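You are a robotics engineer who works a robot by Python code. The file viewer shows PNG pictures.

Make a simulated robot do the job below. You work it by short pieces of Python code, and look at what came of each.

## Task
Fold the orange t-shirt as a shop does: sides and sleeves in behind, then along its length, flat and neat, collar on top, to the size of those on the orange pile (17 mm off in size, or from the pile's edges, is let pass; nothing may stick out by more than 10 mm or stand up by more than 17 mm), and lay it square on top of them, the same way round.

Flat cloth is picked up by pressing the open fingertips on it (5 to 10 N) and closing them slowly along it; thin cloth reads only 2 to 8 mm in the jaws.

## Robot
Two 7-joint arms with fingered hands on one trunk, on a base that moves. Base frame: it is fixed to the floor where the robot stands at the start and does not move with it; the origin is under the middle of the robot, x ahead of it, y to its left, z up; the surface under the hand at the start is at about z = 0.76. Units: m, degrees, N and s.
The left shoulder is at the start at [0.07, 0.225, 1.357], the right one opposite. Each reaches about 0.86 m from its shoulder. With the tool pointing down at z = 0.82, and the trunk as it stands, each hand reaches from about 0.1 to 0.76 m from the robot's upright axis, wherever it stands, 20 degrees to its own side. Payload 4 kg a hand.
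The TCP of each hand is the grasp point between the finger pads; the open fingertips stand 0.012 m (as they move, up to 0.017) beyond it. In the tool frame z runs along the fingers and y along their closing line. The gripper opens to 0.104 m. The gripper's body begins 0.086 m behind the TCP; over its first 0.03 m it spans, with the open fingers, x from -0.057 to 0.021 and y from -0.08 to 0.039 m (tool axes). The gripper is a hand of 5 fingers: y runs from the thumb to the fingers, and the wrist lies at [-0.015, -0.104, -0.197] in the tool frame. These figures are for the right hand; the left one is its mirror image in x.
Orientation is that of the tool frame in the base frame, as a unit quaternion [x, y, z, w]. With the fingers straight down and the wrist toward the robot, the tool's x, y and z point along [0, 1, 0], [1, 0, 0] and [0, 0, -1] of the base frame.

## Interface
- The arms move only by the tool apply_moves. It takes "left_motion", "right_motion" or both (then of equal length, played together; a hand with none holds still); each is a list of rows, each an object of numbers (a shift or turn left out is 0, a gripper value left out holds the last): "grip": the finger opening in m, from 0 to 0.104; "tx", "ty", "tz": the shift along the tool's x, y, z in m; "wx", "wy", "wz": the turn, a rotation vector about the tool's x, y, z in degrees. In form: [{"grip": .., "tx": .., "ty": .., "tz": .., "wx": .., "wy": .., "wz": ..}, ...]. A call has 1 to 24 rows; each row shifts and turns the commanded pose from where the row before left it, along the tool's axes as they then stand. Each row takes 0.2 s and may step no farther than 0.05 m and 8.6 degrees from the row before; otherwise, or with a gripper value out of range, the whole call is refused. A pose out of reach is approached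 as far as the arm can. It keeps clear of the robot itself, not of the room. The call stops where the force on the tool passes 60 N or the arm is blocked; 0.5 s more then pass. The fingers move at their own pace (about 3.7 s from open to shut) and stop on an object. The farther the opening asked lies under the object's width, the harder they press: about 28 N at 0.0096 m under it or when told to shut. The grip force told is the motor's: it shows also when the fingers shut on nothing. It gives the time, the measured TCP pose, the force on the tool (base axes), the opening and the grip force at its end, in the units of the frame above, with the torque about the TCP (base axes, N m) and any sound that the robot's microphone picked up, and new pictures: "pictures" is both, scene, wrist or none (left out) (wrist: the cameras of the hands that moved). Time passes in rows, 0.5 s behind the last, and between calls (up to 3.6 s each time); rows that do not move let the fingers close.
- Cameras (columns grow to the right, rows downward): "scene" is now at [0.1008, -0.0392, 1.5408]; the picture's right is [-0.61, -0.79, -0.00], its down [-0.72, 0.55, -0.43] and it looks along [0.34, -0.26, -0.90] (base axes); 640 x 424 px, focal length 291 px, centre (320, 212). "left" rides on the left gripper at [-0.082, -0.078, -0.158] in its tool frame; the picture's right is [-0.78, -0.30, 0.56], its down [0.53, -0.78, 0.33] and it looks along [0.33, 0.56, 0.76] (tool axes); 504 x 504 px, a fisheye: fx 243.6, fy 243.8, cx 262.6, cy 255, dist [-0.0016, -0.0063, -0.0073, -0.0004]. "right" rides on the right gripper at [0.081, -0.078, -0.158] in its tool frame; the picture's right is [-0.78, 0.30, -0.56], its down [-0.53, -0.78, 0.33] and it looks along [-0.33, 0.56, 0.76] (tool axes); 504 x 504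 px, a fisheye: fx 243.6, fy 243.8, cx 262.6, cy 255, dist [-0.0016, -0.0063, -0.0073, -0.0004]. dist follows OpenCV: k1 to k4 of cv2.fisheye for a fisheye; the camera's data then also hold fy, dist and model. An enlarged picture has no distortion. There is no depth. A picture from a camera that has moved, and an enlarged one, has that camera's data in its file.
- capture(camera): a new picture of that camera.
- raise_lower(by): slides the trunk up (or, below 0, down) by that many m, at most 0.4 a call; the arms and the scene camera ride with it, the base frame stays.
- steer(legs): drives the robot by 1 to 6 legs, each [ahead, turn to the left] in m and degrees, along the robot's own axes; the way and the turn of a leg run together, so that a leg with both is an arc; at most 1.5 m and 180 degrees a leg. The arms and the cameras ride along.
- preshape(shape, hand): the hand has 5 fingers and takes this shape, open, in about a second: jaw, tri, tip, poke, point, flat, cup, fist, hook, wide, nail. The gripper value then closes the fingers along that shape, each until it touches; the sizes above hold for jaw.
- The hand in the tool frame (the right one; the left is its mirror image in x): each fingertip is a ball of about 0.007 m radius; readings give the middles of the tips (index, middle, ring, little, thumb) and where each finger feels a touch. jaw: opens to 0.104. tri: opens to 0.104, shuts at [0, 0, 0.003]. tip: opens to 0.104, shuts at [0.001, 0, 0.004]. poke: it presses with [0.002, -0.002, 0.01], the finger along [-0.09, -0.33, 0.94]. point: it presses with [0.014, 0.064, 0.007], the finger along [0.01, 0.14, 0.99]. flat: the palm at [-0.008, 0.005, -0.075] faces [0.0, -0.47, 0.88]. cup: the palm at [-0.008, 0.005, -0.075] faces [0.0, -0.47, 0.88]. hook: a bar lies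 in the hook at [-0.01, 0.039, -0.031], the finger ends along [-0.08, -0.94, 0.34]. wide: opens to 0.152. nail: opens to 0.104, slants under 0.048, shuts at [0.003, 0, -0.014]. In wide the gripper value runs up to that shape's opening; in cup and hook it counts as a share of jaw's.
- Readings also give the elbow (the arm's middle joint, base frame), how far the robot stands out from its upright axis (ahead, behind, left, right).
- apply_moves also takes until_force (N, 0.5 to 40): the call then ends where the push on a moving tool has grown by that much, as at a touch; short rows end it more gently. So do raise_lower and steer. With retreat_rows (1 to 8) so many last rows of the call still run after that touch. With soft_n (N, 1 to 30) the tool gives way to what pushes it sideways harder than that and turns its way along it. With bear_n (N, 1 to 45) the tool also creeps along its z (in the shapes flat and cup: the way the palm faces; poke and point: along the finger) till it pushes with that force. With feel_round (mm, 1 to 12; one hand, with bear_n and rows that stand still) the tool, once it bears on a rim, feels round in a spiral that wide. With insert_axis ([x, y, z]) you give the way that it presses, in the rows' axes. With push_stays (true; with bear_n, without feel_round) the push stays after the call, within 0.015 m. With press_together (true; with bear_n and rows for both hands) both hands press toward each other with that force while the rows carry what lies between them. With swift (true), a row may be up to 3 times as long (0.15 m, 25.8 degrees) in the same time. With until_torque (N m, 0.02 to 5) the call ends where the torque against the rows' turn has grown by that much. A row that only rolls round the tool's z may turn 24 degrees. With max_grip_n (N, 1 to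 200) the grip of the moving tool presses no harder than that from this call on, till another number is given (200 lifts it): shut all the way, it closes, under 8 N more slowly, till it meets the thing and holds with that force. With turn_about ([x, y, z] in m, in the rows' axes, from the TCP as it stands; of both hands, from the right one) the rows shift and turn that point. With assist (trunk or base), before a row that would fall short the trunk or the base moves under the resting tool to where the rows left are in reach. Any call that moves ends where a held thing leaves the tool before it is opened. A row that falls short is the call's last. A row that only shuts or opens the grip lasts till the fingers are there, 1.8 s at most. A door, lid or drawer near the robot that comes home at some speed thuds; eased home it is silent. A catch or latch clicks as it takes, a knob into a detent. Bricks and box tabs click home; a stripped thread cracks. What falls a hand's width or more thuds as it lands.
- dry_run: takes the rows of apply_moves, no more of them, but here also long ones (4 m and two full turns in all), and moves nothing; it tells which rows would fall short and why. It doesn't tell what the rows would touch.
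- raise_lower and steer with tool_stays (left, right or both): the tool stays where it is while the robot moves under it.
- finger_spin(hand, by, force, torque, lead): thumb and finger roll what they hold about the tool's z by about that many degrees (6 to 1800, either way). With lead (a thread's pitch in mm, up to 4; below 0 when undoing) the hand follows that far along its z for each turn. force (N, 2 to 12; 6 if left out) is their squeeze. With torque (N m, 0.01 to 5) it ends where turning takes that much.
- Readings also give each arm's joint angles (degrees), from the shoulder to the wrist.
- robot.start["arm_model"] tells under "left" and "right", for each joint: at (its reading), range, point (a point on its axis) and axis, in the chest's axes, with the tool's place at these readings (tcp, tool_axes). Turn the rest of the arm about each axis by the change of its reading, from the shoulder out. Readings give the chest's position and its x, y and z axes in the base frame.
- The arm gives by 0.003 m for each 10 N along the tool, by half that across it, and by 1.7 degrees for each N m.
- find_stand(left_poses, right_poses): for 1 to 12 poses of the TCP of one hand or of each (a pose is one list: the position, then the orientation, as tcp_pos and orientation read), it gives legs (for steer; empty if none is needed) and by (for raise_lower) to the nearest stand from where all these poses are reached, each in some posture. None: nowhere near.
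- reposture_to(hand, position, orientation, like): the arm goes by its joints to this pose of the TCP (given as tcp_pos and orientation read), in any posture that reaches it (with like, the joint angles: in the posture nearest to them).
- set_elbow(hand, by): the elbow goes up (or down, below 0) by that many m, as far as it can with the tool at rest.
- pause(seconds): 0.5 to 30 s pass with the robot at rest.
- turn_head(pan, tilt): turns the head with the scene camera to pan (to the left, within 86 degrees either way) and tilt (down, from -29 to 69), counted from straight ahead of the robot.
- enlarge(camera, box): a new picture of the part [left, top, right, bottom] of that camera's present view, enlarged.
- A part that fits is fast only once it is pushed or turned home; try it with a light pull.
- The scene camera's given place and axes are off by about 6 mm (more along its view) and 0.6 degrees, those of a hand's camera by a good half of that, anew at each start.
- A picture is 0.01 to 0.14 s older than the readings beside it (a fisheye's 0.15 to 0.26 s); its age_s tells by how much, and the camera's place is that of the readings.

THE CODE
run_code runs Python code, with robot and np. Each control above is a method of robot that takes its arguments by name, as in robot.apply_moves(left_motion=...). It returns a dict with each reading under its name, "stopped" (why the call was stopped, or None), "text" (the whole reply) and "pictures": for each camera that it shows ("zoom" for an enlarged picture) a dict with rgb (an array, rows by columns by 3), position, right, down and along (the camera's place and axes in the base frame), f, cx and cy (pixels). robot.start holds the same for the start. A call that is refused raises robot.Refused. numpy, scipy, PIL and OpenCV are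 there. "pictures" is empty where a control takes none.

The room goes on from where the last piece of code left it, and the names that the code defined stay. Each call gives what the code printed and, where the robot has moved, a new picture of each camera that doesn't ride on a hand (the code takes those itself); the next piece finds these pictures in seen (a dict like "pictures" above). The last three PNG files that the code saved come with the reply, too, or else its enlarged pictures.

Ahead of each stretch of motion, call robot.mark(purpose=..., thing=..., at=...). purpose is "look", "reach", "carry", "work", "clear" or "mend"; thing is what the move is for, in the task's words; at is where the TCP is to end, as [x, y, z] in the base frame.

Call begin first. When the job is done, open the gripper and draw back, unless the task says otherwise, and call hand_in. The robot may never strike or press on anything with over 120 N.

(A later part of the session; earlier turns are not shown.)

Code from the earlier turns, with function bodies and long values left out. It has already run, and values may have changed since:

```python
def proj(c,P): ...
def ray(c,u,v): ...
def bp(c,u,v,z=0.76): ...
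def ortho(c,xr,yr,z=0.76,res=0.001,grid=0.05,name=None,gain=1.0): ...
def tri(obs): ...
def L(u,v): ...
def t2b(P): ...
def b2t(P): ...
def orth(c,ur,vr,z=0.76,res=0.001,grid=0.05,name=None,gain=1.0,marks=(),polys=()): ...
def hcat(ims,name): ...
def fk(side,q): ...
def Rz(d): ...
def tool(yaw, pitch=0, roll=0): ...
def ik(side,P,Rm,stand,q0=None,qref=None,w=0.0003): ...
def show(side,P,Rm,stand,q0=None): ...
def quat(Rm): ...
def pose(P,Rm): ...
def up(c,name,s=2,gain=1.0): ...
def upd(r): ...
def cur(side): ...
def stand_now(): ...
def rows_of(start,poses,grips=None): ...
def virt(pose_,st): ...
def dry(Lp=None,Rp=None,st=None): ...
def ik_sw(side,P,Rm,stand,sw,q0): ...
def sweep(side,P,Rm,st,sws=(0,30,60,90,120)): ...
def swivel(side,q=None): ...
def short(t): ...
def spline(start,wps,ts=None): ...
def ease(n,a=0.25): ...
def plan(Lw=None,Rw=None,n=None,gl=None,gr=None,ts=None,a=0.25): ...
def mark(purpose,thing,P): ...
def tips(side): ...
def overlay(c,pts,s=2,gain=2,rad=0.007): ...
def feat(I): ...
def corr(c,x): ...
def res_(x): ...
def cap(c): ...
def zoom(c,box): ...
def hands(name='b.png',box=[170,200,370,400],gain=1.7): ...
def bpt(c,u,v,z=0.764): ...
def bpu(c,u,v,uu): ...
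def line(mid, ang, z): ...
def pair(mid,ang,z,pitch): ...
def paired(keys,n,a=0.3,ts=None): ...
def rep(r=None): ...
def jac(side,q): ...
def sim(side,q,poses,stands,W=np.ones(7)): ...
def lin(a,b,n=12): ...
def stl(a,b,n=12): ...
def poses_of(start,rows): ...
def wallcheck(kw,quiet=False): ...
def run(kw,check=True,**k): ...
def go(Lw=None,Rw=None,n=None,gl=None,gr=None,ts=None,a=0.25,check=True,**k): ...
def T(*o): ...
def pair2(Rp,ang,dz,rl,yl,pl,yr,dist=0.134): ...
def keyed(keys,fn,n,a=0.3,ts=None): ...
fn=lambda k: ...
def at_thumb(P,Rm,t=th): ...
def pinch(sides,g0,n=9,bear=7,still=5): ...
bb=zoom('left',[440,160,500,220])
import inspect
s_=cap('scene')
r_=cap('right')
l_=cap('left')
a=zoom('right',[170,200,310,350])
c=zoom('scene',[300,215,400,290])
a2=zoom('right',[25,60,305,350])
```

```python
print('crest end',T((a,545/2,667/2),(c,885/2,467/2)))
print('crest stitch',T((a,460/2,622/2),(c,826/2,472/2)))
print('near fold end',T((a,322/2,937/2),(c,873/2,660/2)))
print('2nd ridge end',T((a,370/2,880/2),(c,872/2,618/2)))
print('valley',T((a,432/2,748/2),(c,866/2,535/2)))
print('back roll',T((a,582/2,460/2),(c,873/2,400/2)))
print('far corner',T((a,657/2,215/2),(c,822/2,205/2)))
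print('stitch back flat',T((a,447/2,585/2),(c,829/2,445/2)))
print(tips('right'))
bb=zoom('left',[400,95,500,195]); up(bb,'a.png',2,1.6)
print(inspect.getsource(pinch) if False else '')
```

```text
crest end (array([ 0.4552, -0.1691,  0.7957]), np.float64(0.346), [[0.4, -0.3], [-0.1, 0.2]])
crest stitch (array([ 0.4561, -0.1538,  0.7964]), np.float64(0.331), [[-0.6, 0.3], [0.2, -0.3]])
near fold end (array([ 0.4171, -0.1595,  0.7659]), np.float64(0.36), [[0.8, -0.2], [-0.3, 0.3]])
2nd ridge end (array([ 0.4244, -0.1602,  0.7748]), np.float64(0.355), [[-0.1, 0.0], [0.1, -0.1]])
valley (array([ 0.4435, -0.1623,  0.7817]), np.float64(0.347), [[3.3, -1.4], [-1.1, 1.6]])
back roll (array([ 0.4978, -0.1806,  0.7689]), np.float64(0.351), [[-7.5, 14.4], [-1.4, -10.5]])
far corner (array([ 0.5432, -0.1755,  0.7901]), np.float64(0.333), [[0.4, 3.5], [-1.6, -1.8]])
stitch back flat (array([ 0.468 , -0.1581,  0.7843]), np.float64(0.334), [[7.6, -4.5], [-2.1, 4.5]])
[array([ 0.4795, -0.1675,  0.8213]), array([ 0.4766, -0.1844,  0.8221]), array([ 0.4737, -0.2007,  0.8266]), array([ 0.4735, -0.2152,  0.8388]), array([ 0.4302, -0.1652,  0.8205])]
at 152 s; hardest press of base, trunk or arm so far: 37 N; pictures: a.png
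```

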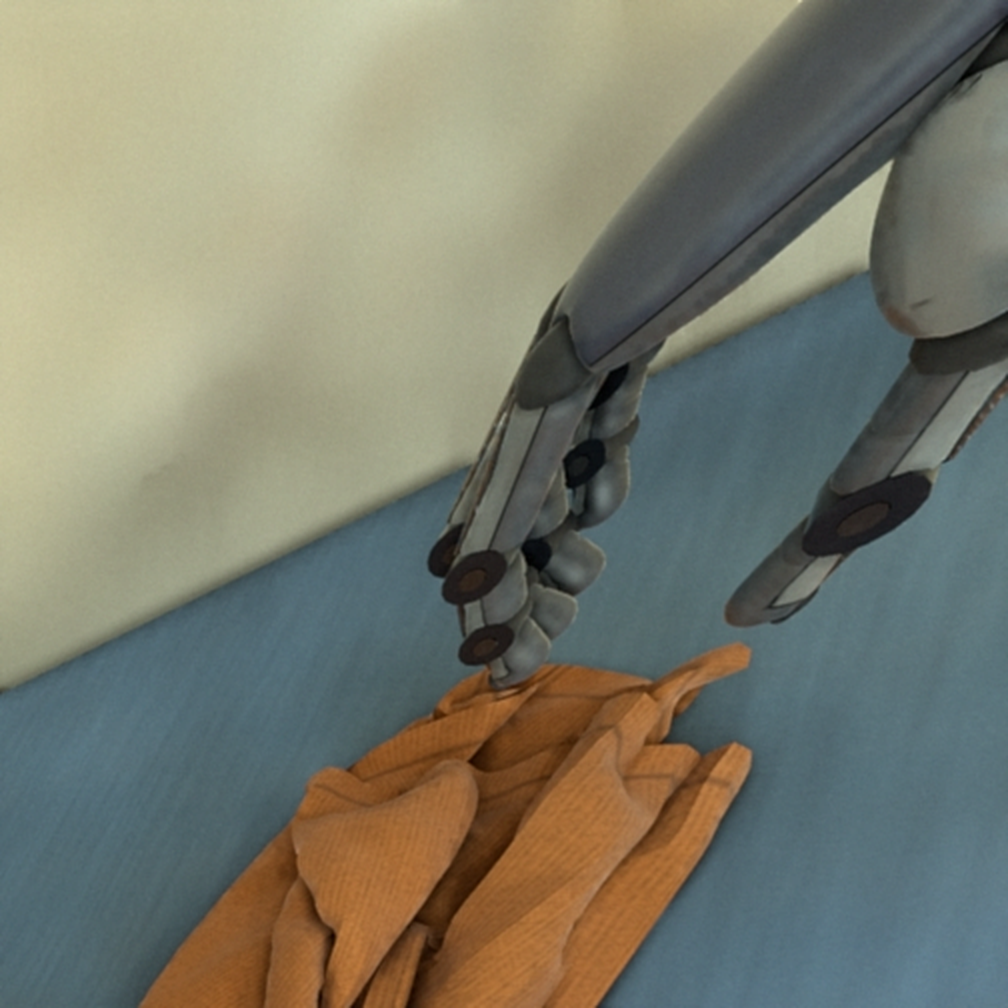

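```python
P=np.array([0.457,-0.147,0.7905]); R=tool(-4,0,0)
mark('mend','hem corner of the orange t-shirt',P)
r=go(None,[(np.array([0.457,-0.150,0.808]),R),(P,R)],n=6,gr=0.028)
print(tips('right'))
a=zoom('right',[170,200,310,350]); up(a,'a.png',2,2.0)
bb=zoom('left',[400,95,500,195]); up(bb,'b.png',2,1.6)
```

```text
pred elbow min v -0.276 z 1.015, wrist min v -0.161 [  9.  20. -24.  88.   3. -56.  33.]
t 153.3 stopped: None stand [-0.08   0.062  1.001  1.32 ]
  l [0.5756 0.1451 0.8751] yaw -38.0 tilt 10.1 w 0.0022 gf 27.8 F [-0.2  1.   0.3] elb [0.225 0.408 1.125] q [ 50.  24. -67.  65.  56. -31.  -2.]
  r [ 0.4574 -0.147   0.7908] yaw -4.1 tilt 0.1 w 0.0288 gf 0.0 F [-0.3 -0.7  2.4] elb [ 0.063 -0.266  1.015] q [  9.  20. -24.  88.   3. -56.  33.]
  !! hardest press of base, trunk or arm so far: 37 N
[array([ 0.4789, -0.1422,  0.7869]), array([ 0.4777, -0.1589,  0.787 ]), array([ 0.4758, -0.1763,  0.7912]), array([ 0.4773, -0.1921,  0.8022]), array([ 0.435 , -0.1451,  0.7881])]
at 153 s; hardest press of base, trunk or arm so far: 37 N; pictures: scene, a.png, b.png
```

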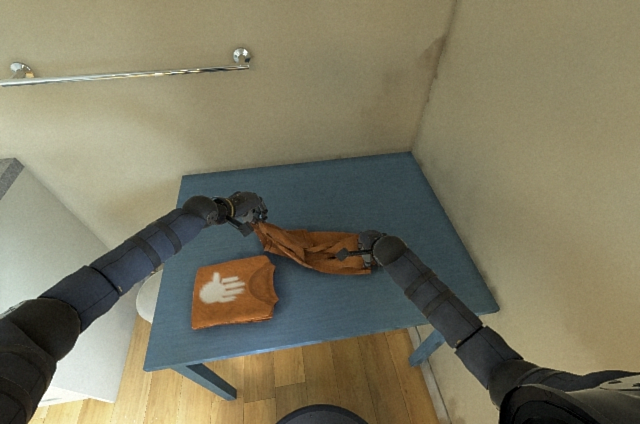

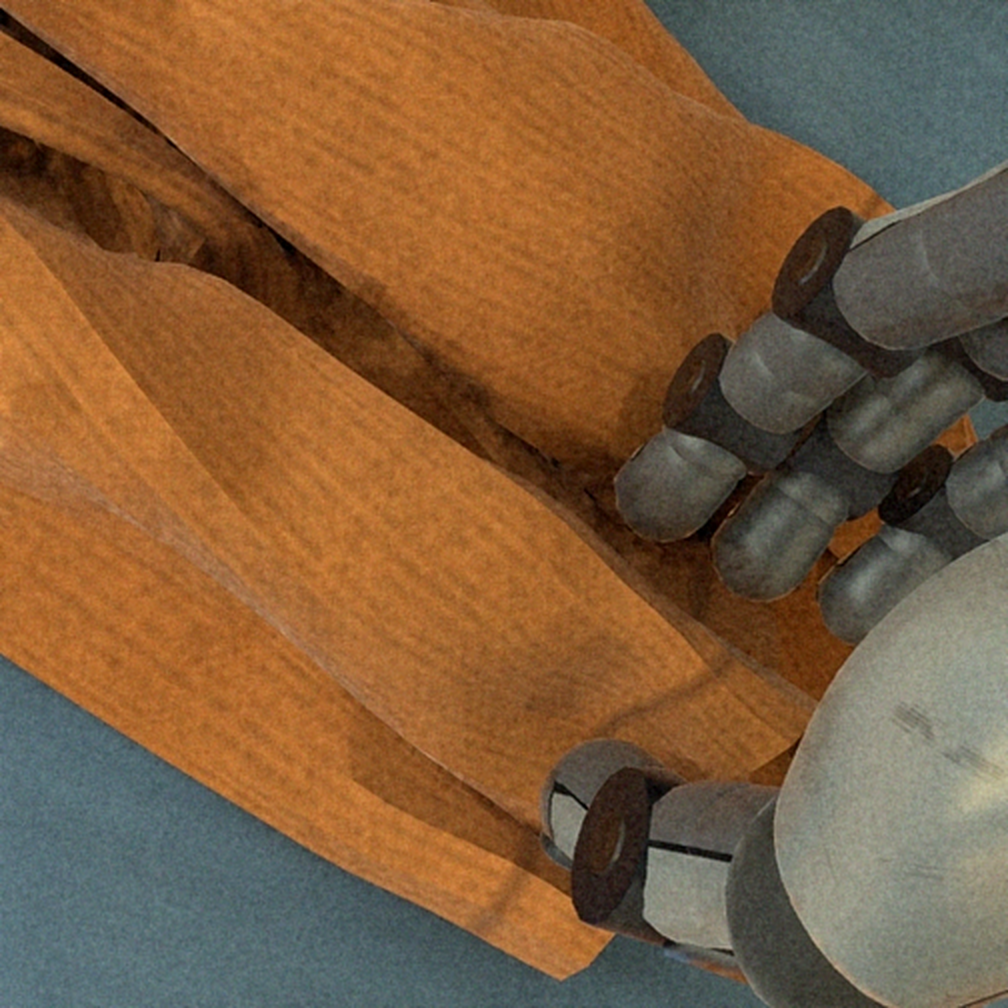

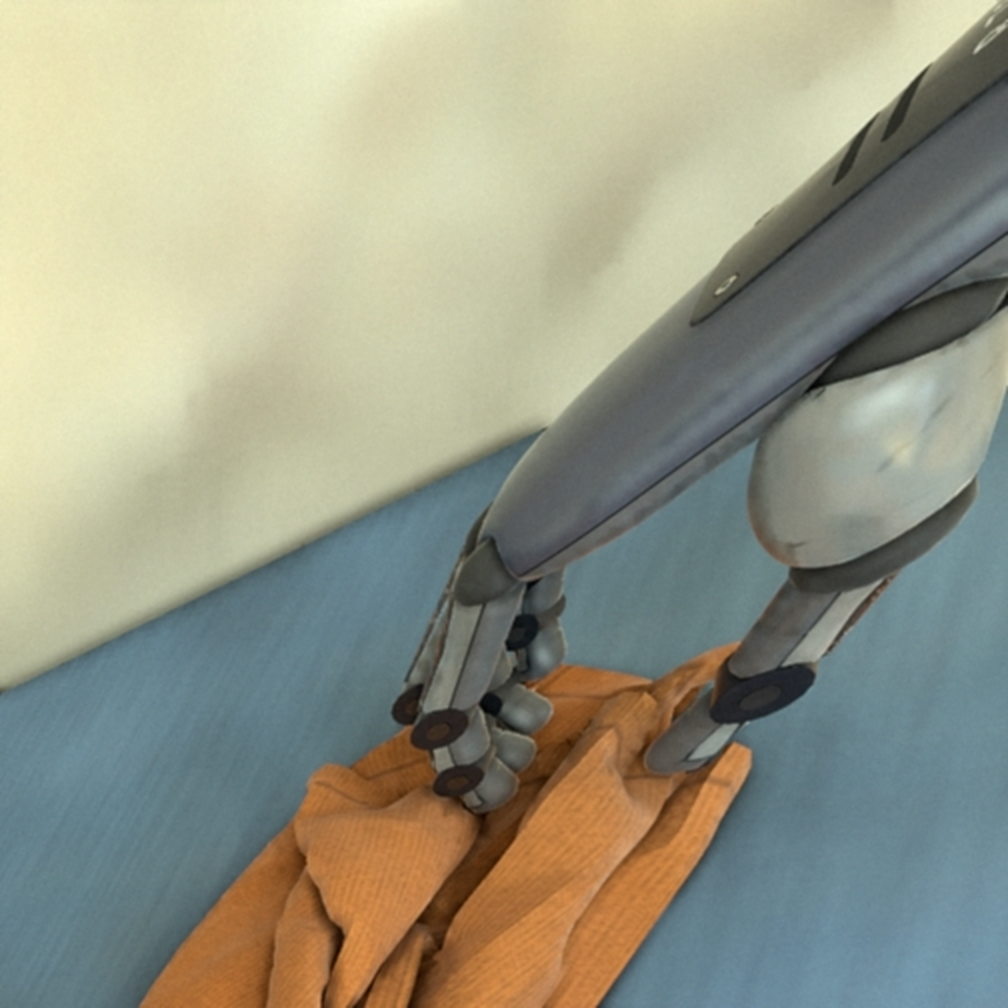

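```python
P=np.array([0.453,-0.147,0.7885]); R=tool(-4,0,0)
mark('mend','hem corner of the orange t-shirt',P)
kw=plan(None,[(P,R)],n=6)
for i,row in enumerate(kw['right_motion']): row['grip']=max(0.0,0.028*(1-(i+1)/6))
kw['right_motion']+= [{'grip':0.0}]*3
r=robot.apply_moves(**kw); rep(r)
print(tips('right'))
a=zoom('right',[170,200,310,350]); up(a,'a.png',2,2.0)
bb=zoom('left',[400,95,500,195]); up(bb,'b.png',2,1.6)
```

```text
t 155.8 stopped: None stand [-0.08   0.062  1.001  1.32 ]
  l [0.5756 0.1452 0.8751] yaw -38.0 tilt 10.1 w 0.0022 gf 28.6 F [-0.2  1.   0.3] elb [0.225 0.408 1.125] q [ 50.  24. -67.  65.  56. -31.  -2.]
  r [ 0.453  -0.1471  0.788 ] yaw -4.1 tilt 0.1 w 0.0056 gf 27.8 F [ 0.8 -0.1  0.3] elb [ 0.059 -0.267  1.014] q [  8.  20. -24.  88.   3. -56.  33.]
  !! hardest press of base, trunk or arm so far: 37 N
[array([ 0.4641, -0.1441,  0.7838]), array([ 0.4637, -0.159 ,  0.7848]), array([ 0.4569, -0.1759,  0.7876]), array([ 0.4583, -0.1905,  0.8006]), array([ 0.4497, -0.1485,  0.7875])]
at 157 s; hardest press of base, trunk or arm so far: 37 N; pictures: scene, a.png, b.png
```

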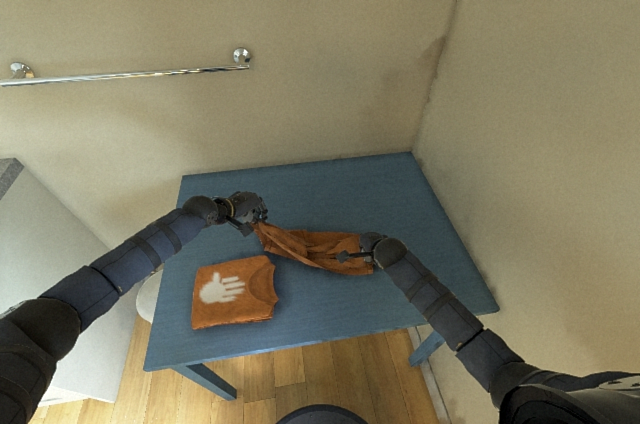

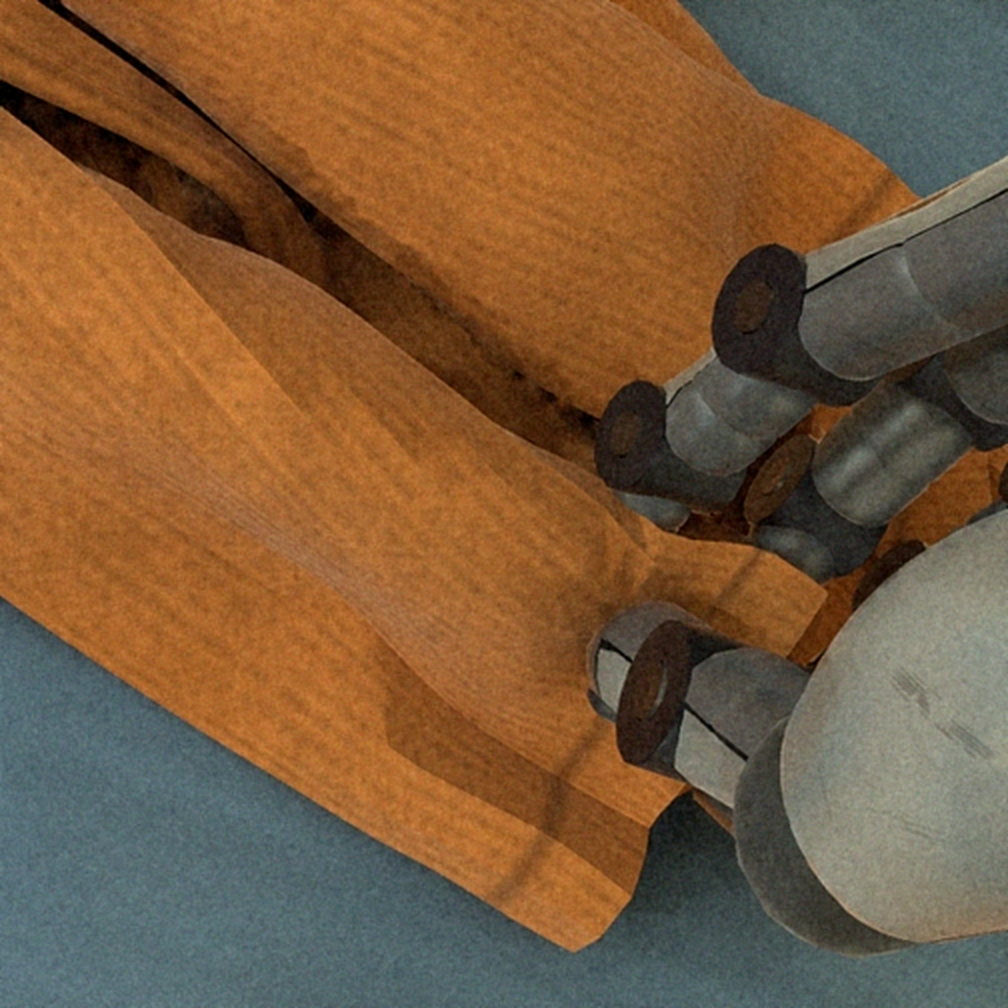

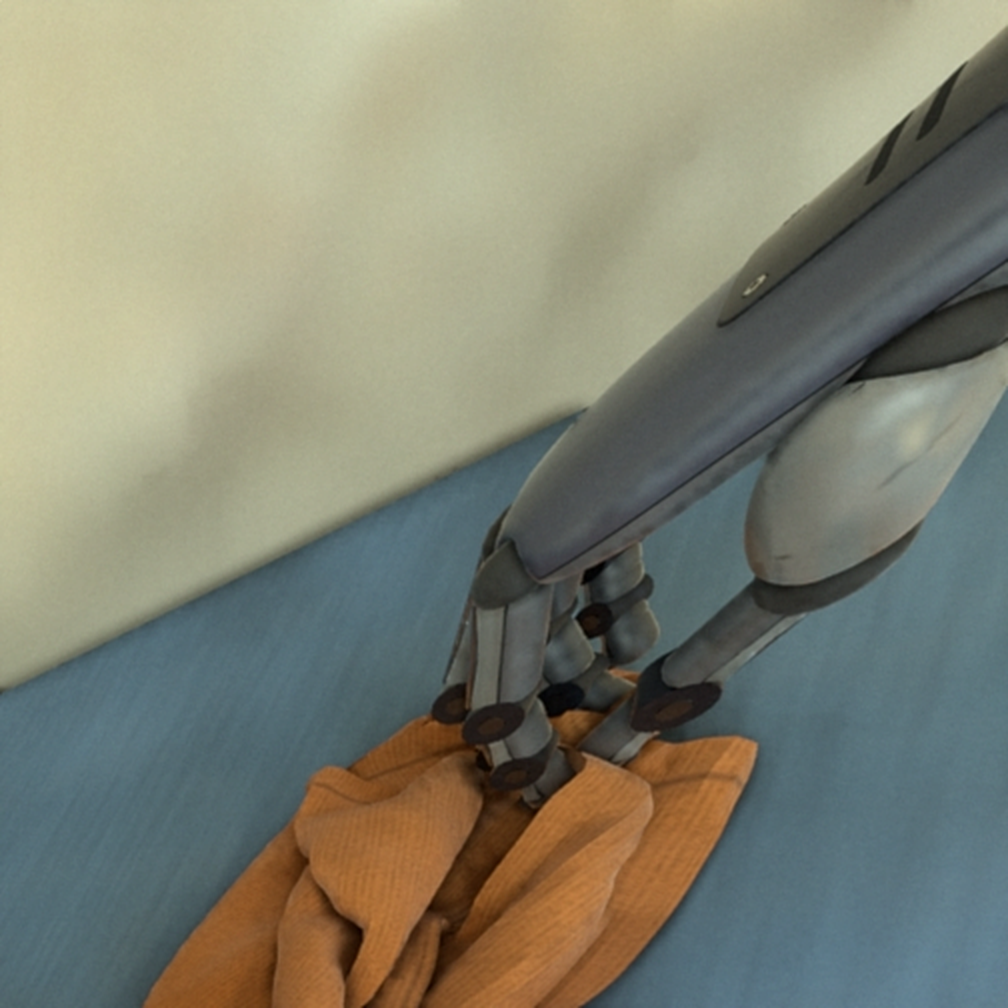

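```python
P=np.array([0.462,-0.160,0.862]); R=tool(-6,0,0)
mark('mend','hem corner of the orange t-shirt',P)
r=go(None,[(P,R)],n=8)
a=zoom('right',[120,180,330,390]); up(a,'a.png',2,2.0)
bb=zoom('left',[380,75,504,215]); up(bb,'b.png',2,1.6)
c=zoom('scene',[290,205,410,295]); up(c,'c.png',2,1.4)
```

```text
pred elbow min v -0.283 z 1.014, wrist min v -0.164 [ 11.  23. -21.  99.   7. -68.  32.]
t 158.5 stopped: None stand [-0.08   0.062  1.001  1.32 ]
  l [0.5756 0.1452 0.8751] yaw -38.0 tilt 10.1 w 0.0022 gf 28.1 F [-0.3  0.8  0.3] elb [0.225 0.408 1.125] q [ 50.  24. -67.  65.  56. -31.  -2.]
  r [ 0.4627 -0.1598  0.8619] yaw -5.6 tilt 0.4 w 0.0006 gf 28.0 F [-0.4  0.1 -2.3] elb [ 0.073 -0.286  1.024] q [ 11.  24. -22.  99.   7. -68.  33.]
  !! hardest press of base, trunk or arm so far: 37 N
at 160 s; hardest press of base, trunk or arm so far: 37 N; pictures: scene, a.png, b.png, c.png
```

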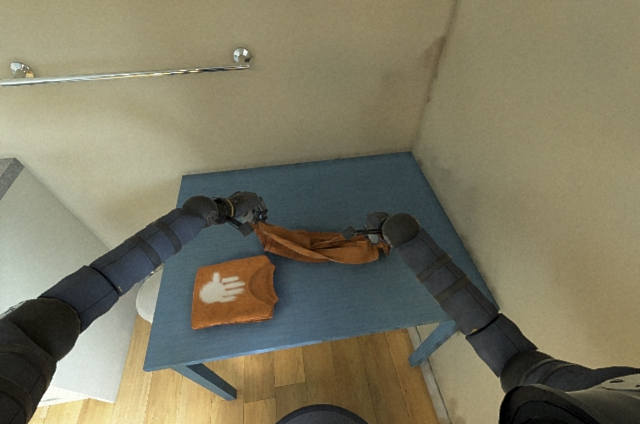

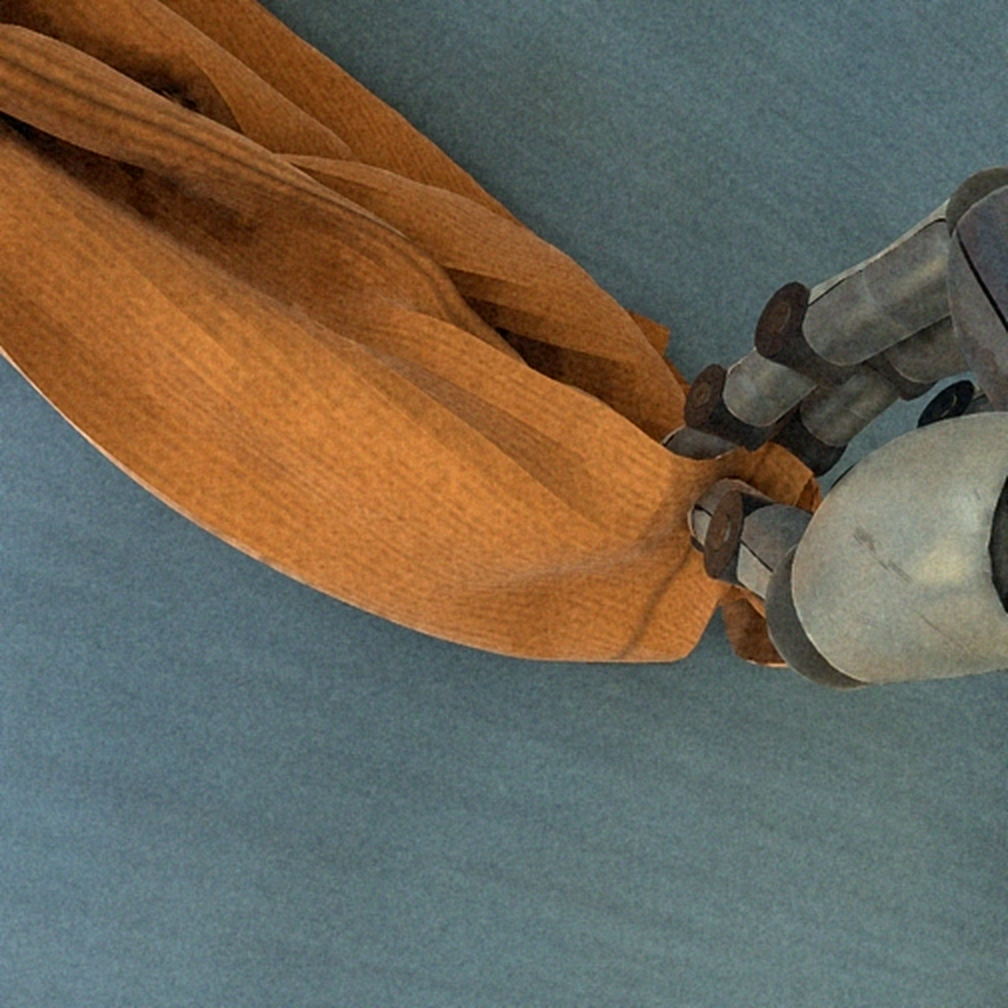

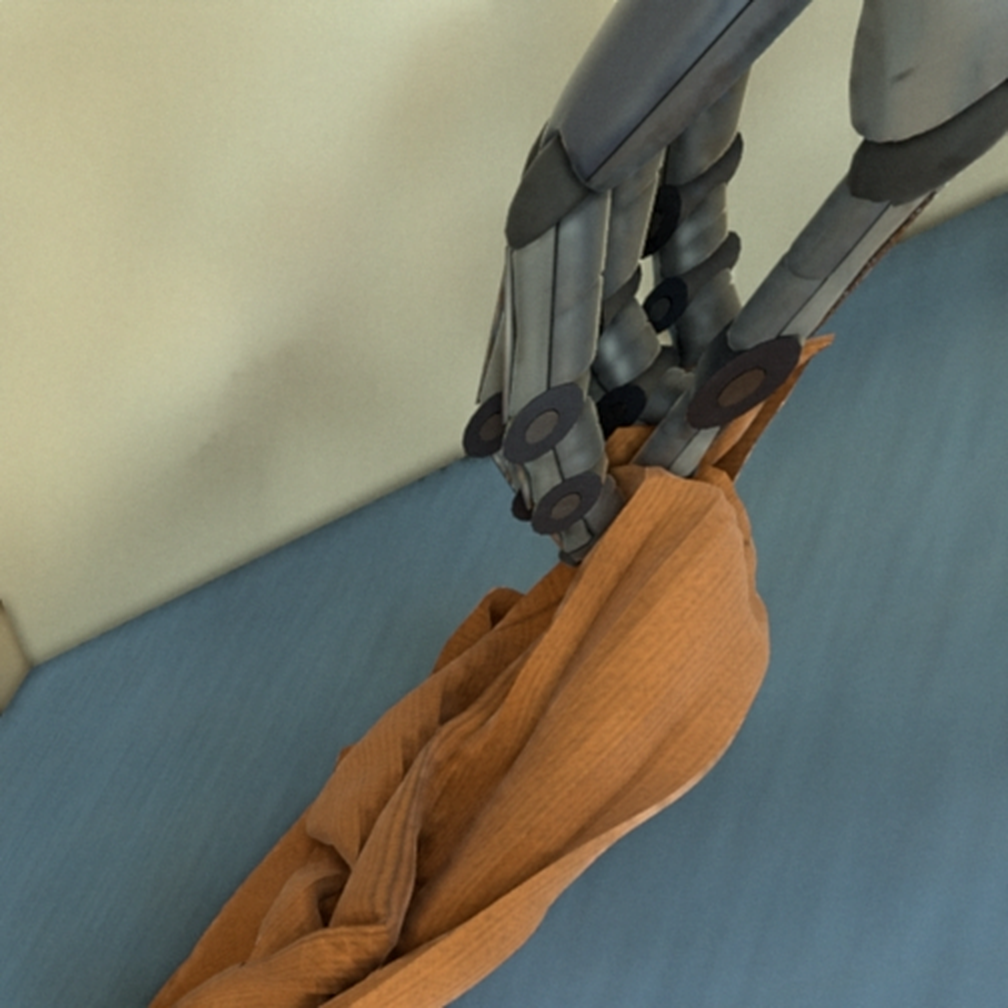

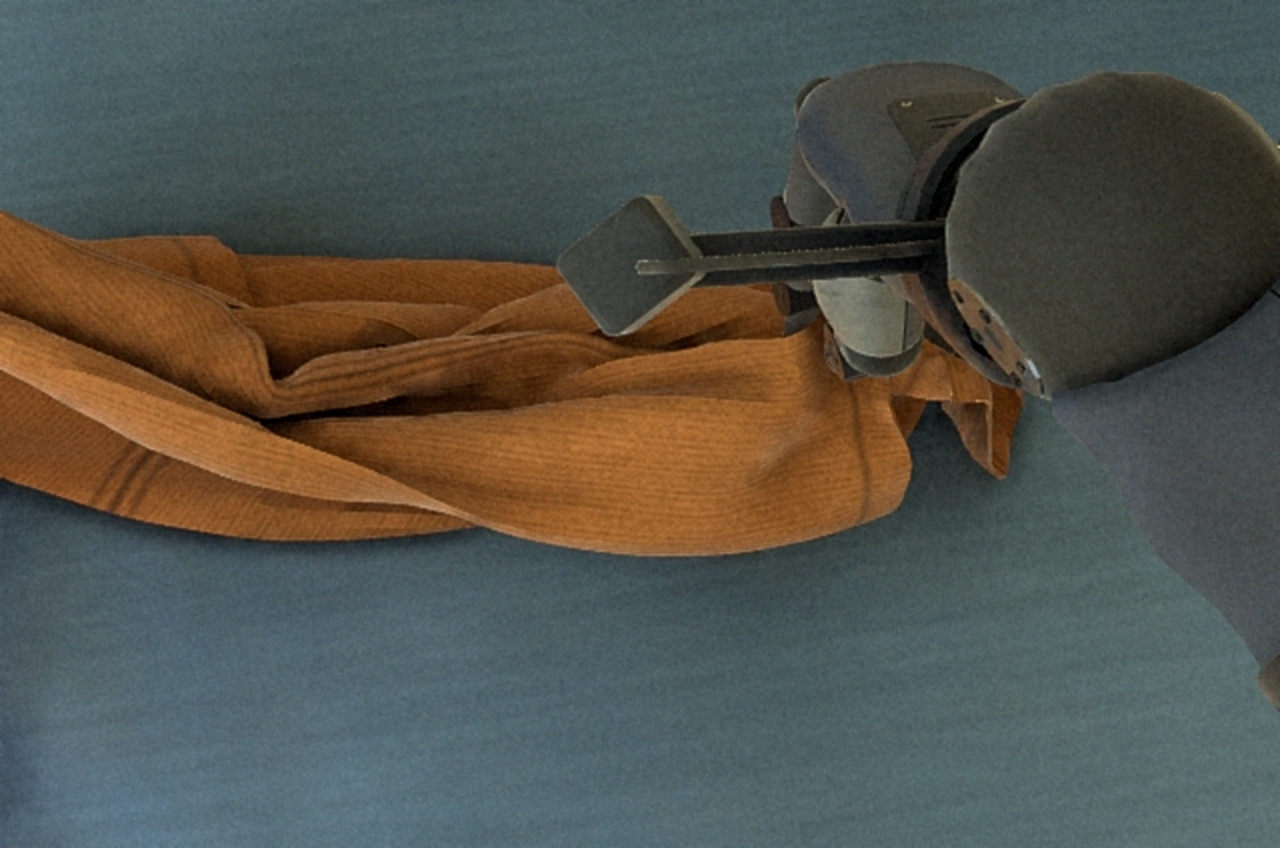

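```python
for pitch in (30,45):
  for u in (0.56,0.62):
    Lw=[(np.array([0.585,0.125,0.98]),tool(-25,pitch*0.6)),(np.array([u,0.10,1.10]),tool(-10,pitch))]
    Rw=[(np.array([0.51,-0.21,0.99]),tool(-5,pitch*0.5)),(np.array([u,-0.255,1.135]),tool(0,pitch))]
    kw=plan(Lw,Rw,n=18)
    d=robot.dry_run(**kw); print(pitch,u,d['text'][:300]); 
    try: print(wallcheck(kw))
    except Exception as e: print('wc',e)
print(robot.start['arm_model']['right'] if False else [ (j['range']) for j in robot.start['arm_model']['right']['joints']] if 'joints' in robot.start['arm_model']['right'] else robot.start['arm_model']['right'].keys())
```

```text
30 0.56 every row is in reach
left fingertips at the last pose, as now bent (base frame): [[0.561, -0.111, 1.101], [0.576, -0.092, 1.103], [0.577, -0.074, 1.103], [0.582, -0.059, 1.114], [0.562, -0.097, 1.102]]
right fingertips at the last pose, as now bent (base frame): [[0.451, -0.426, 1.135], [0.447, -0.
  pred elbow min v -0.365 z 1.025, wrist min v -0.270 [ 24.  39.  -8. 110.  23. -61.  23.]
True
30 0.62 every row is in reach
left fingertips at the last pose, as now bent (base frame): [[0.617, -0.132, 1.101], [0.632, -0.113, 1.102], [0.634, -0.094, 1.102], [0.638, -0.08, 1.114], [0.618, -0.118, 1.102]]
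right fingertips at the last pose, as now bent (base frame): [[0.508, -0.447, 1.135], [0.504, -0.4
  pred elbow min v -0.343 z 1.025, wrist min v -0.270 [ 34.  35. -13.  97.  23. -57.  19.]
True
45 0.56 every row is in reach
left fingertips at the last pose, as now bent (base frame): [[0.56, -0.111, 1.103], [0.575, -0.092, 1.105], [0.577, -0.074, 1.103], [0.579, -0.057, 1.114], [0.561, -0.097, 1.102]]
right fingertips at the last pose, as now bent (base frame): [[0.451, -0.426, 1.137], [0.447, -0.4
  pred elbow min v -0.366 z 1.025, wrist min v -0.270 [ 14.  39.  -7. 113.  10. -41.  32.]
True
45 0.62 every row is in reach
left fingertips at the last pose, as now bent (base frame): [[0.617, -0.132, 1.103], [0.632, -0.113, 1.105], [0.634, -0.094, 1.103], [0.635, -0.078, 1.114], [0.618, -0.117, 1.102]]
right fingertips at the last pose, as now bent (base frame): [[0.507, -0.446, 1.137], [0.503, -0.
  pred elbow min v -0.349 z 1.025, wrist min v -0.270 [ 25.  36. -13. 100.  11. -37.  28.]
True
dict_keys(['at', 'range', 'point', 'axis', 'slides', 'tcp', 'tool_axes'])
at 160 s; hardest press of base, trunk or arm so far: 37 N; pictures: scene
```

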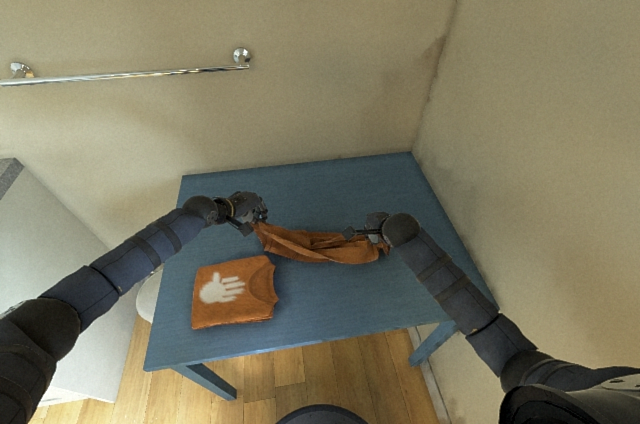

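```python
Lw=[(np.array([0.592,0.125,0.98]),tool(-25,18)),(np.array([0.62,0.10,1.10]),tool(-10,30))]
Rw=[(np.array([0.535,-0.215,0.99]),tool(-5,15)),(np.array([0.62,-0.255,1.135]),tool(0,30))]
mark('mend','orange t-shirt',Rw[-1][0])
r=go(Lw,Rw,n=20)
c=zoom('scene',[210,90,450,250]); up(c,'a.png',2,1.3)
up(cap('right'),'b.png',2,1.8); up(cap('left'),'c.png',2,1.5)
```

```text
pred elbow min v -0.342 z 1.025, wrist min v -0.270 [ 34.  35. -13.  97.  23. -57.  19.]
t 163.9 stopped: None stand [-0.08   0.062  1.001  1.32 ]
  l [0.6204 0.0999 1.1004] yaw -10.0 tilt 29.9 w 0.0022 gf 28.4 F [-0.9  0.6  0.4] elb [0.24  0.368 1.124] q [ 50.  16. -51.  90.   4. -59.  46.]
  r [ 0.6207 -0.2562  1.1348] yaw -0.1 tilt 29.6 w 0.0003 gf 28.0 F [-0.   0.9 -0.8] elb [ 0.17  -0.34   1.104] q [ 35.  34. -12.  96.  23. -58.  18.]
  !! hardest press of base, trunk or arm so far: 37 N
at 165 s; hardest press of base, trunk or arm so far: 37 N; pictures: scene, a.png, b.png, c.png
```

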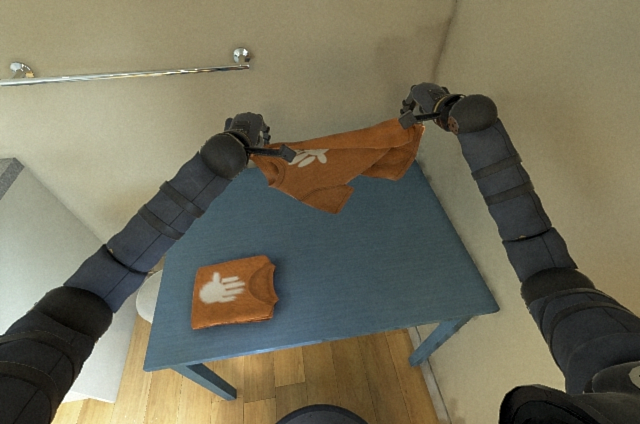

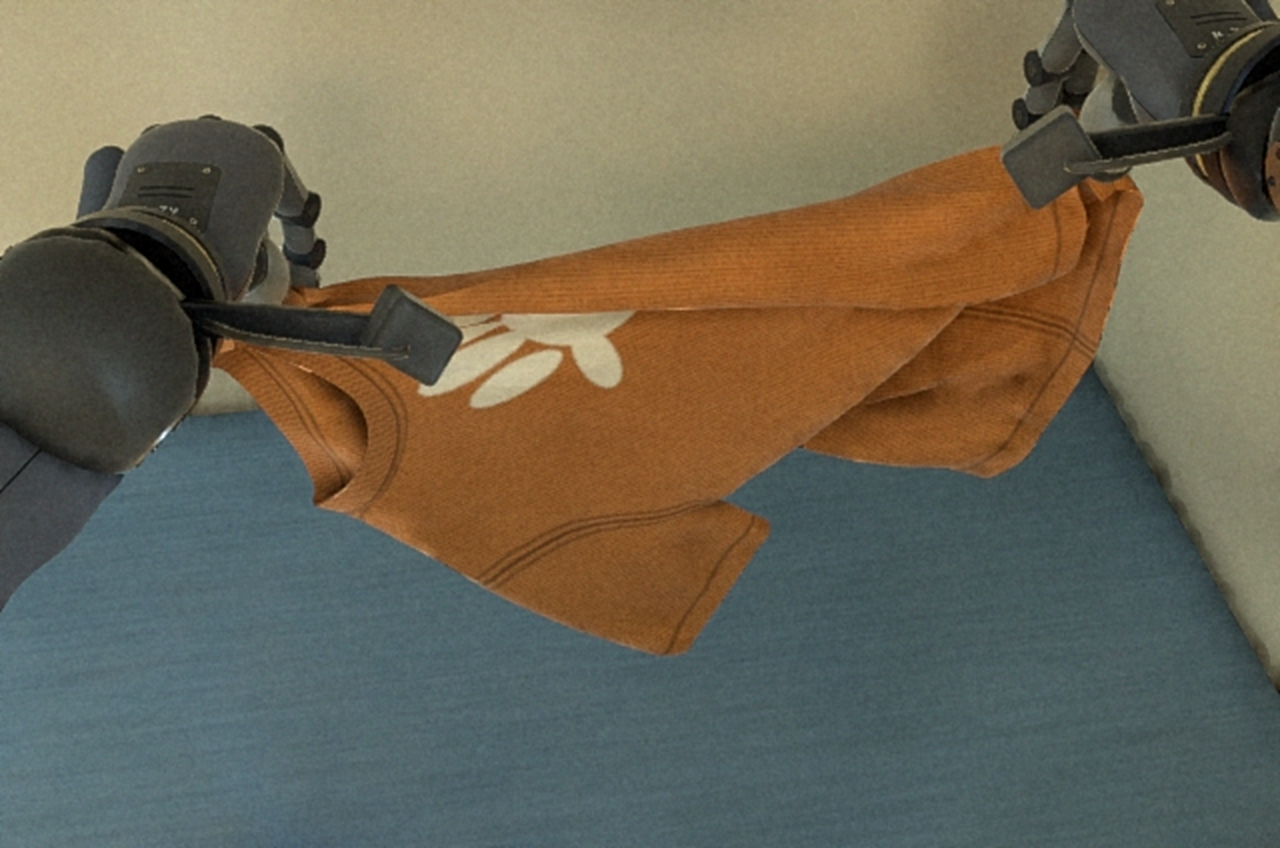

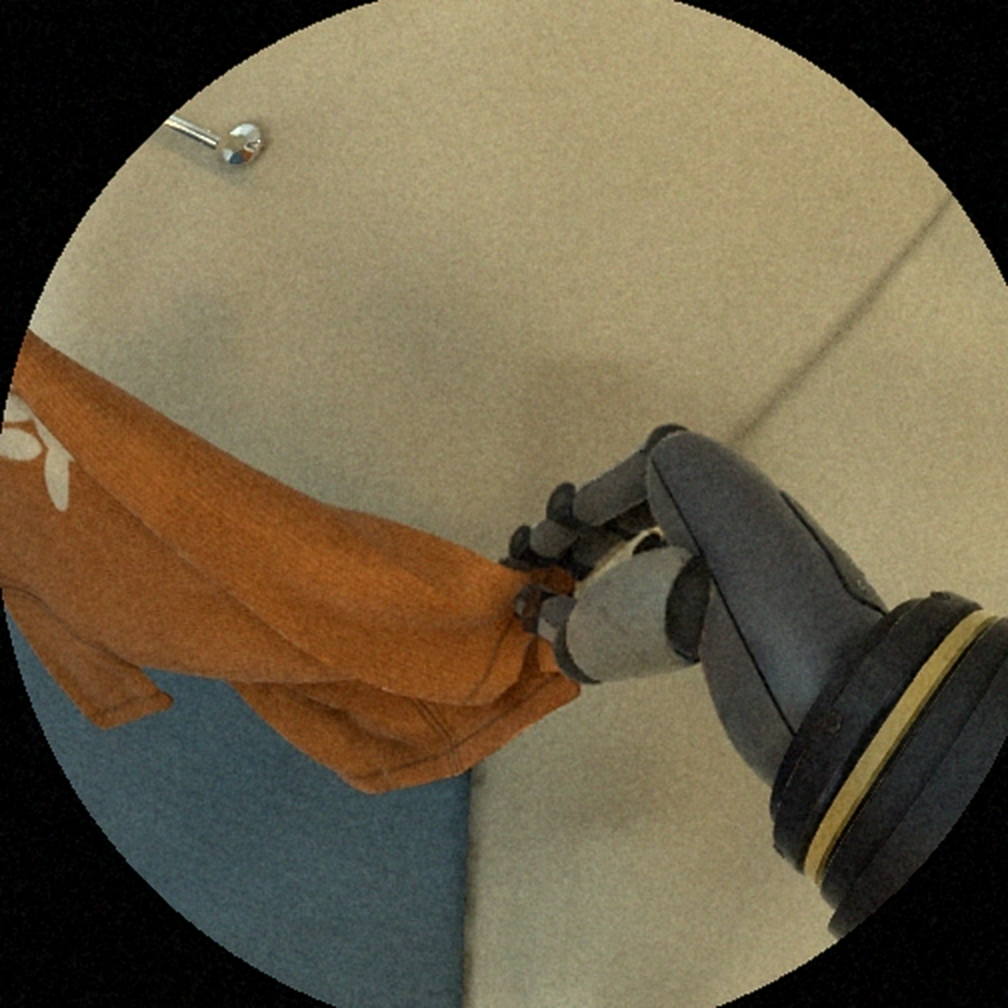

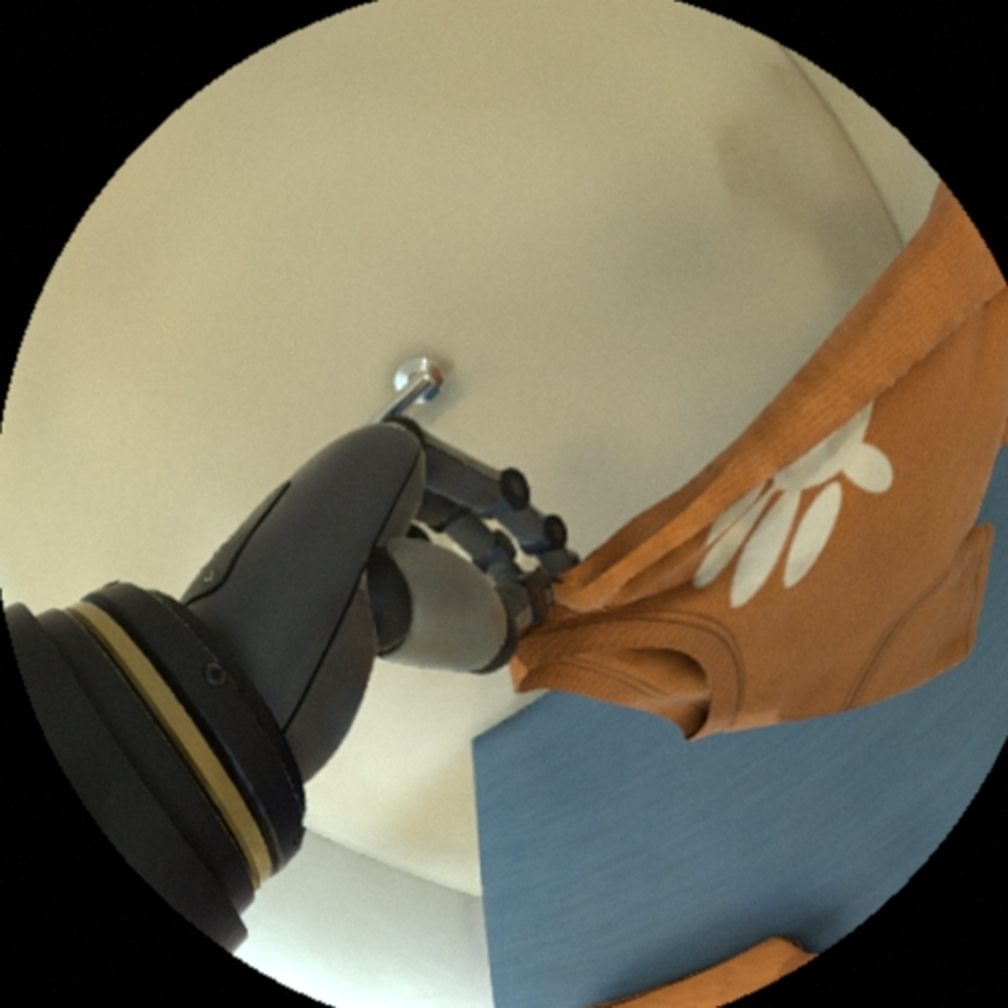

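```python
a=zoom('right',[160,255,320,415]); up(a,'a.png',2,1.8)
c=zoom('scene',[360,95,450,190]); up(c,'b.png',2,1.4)
bb=zoom('left',[400,60,504,280]); up(bb,'c.png',2,1.5)
```

```text
at 165 s; hardest press of base, trunk or arm so far: 37 N; pictures: a.png, b.png, c.png
```

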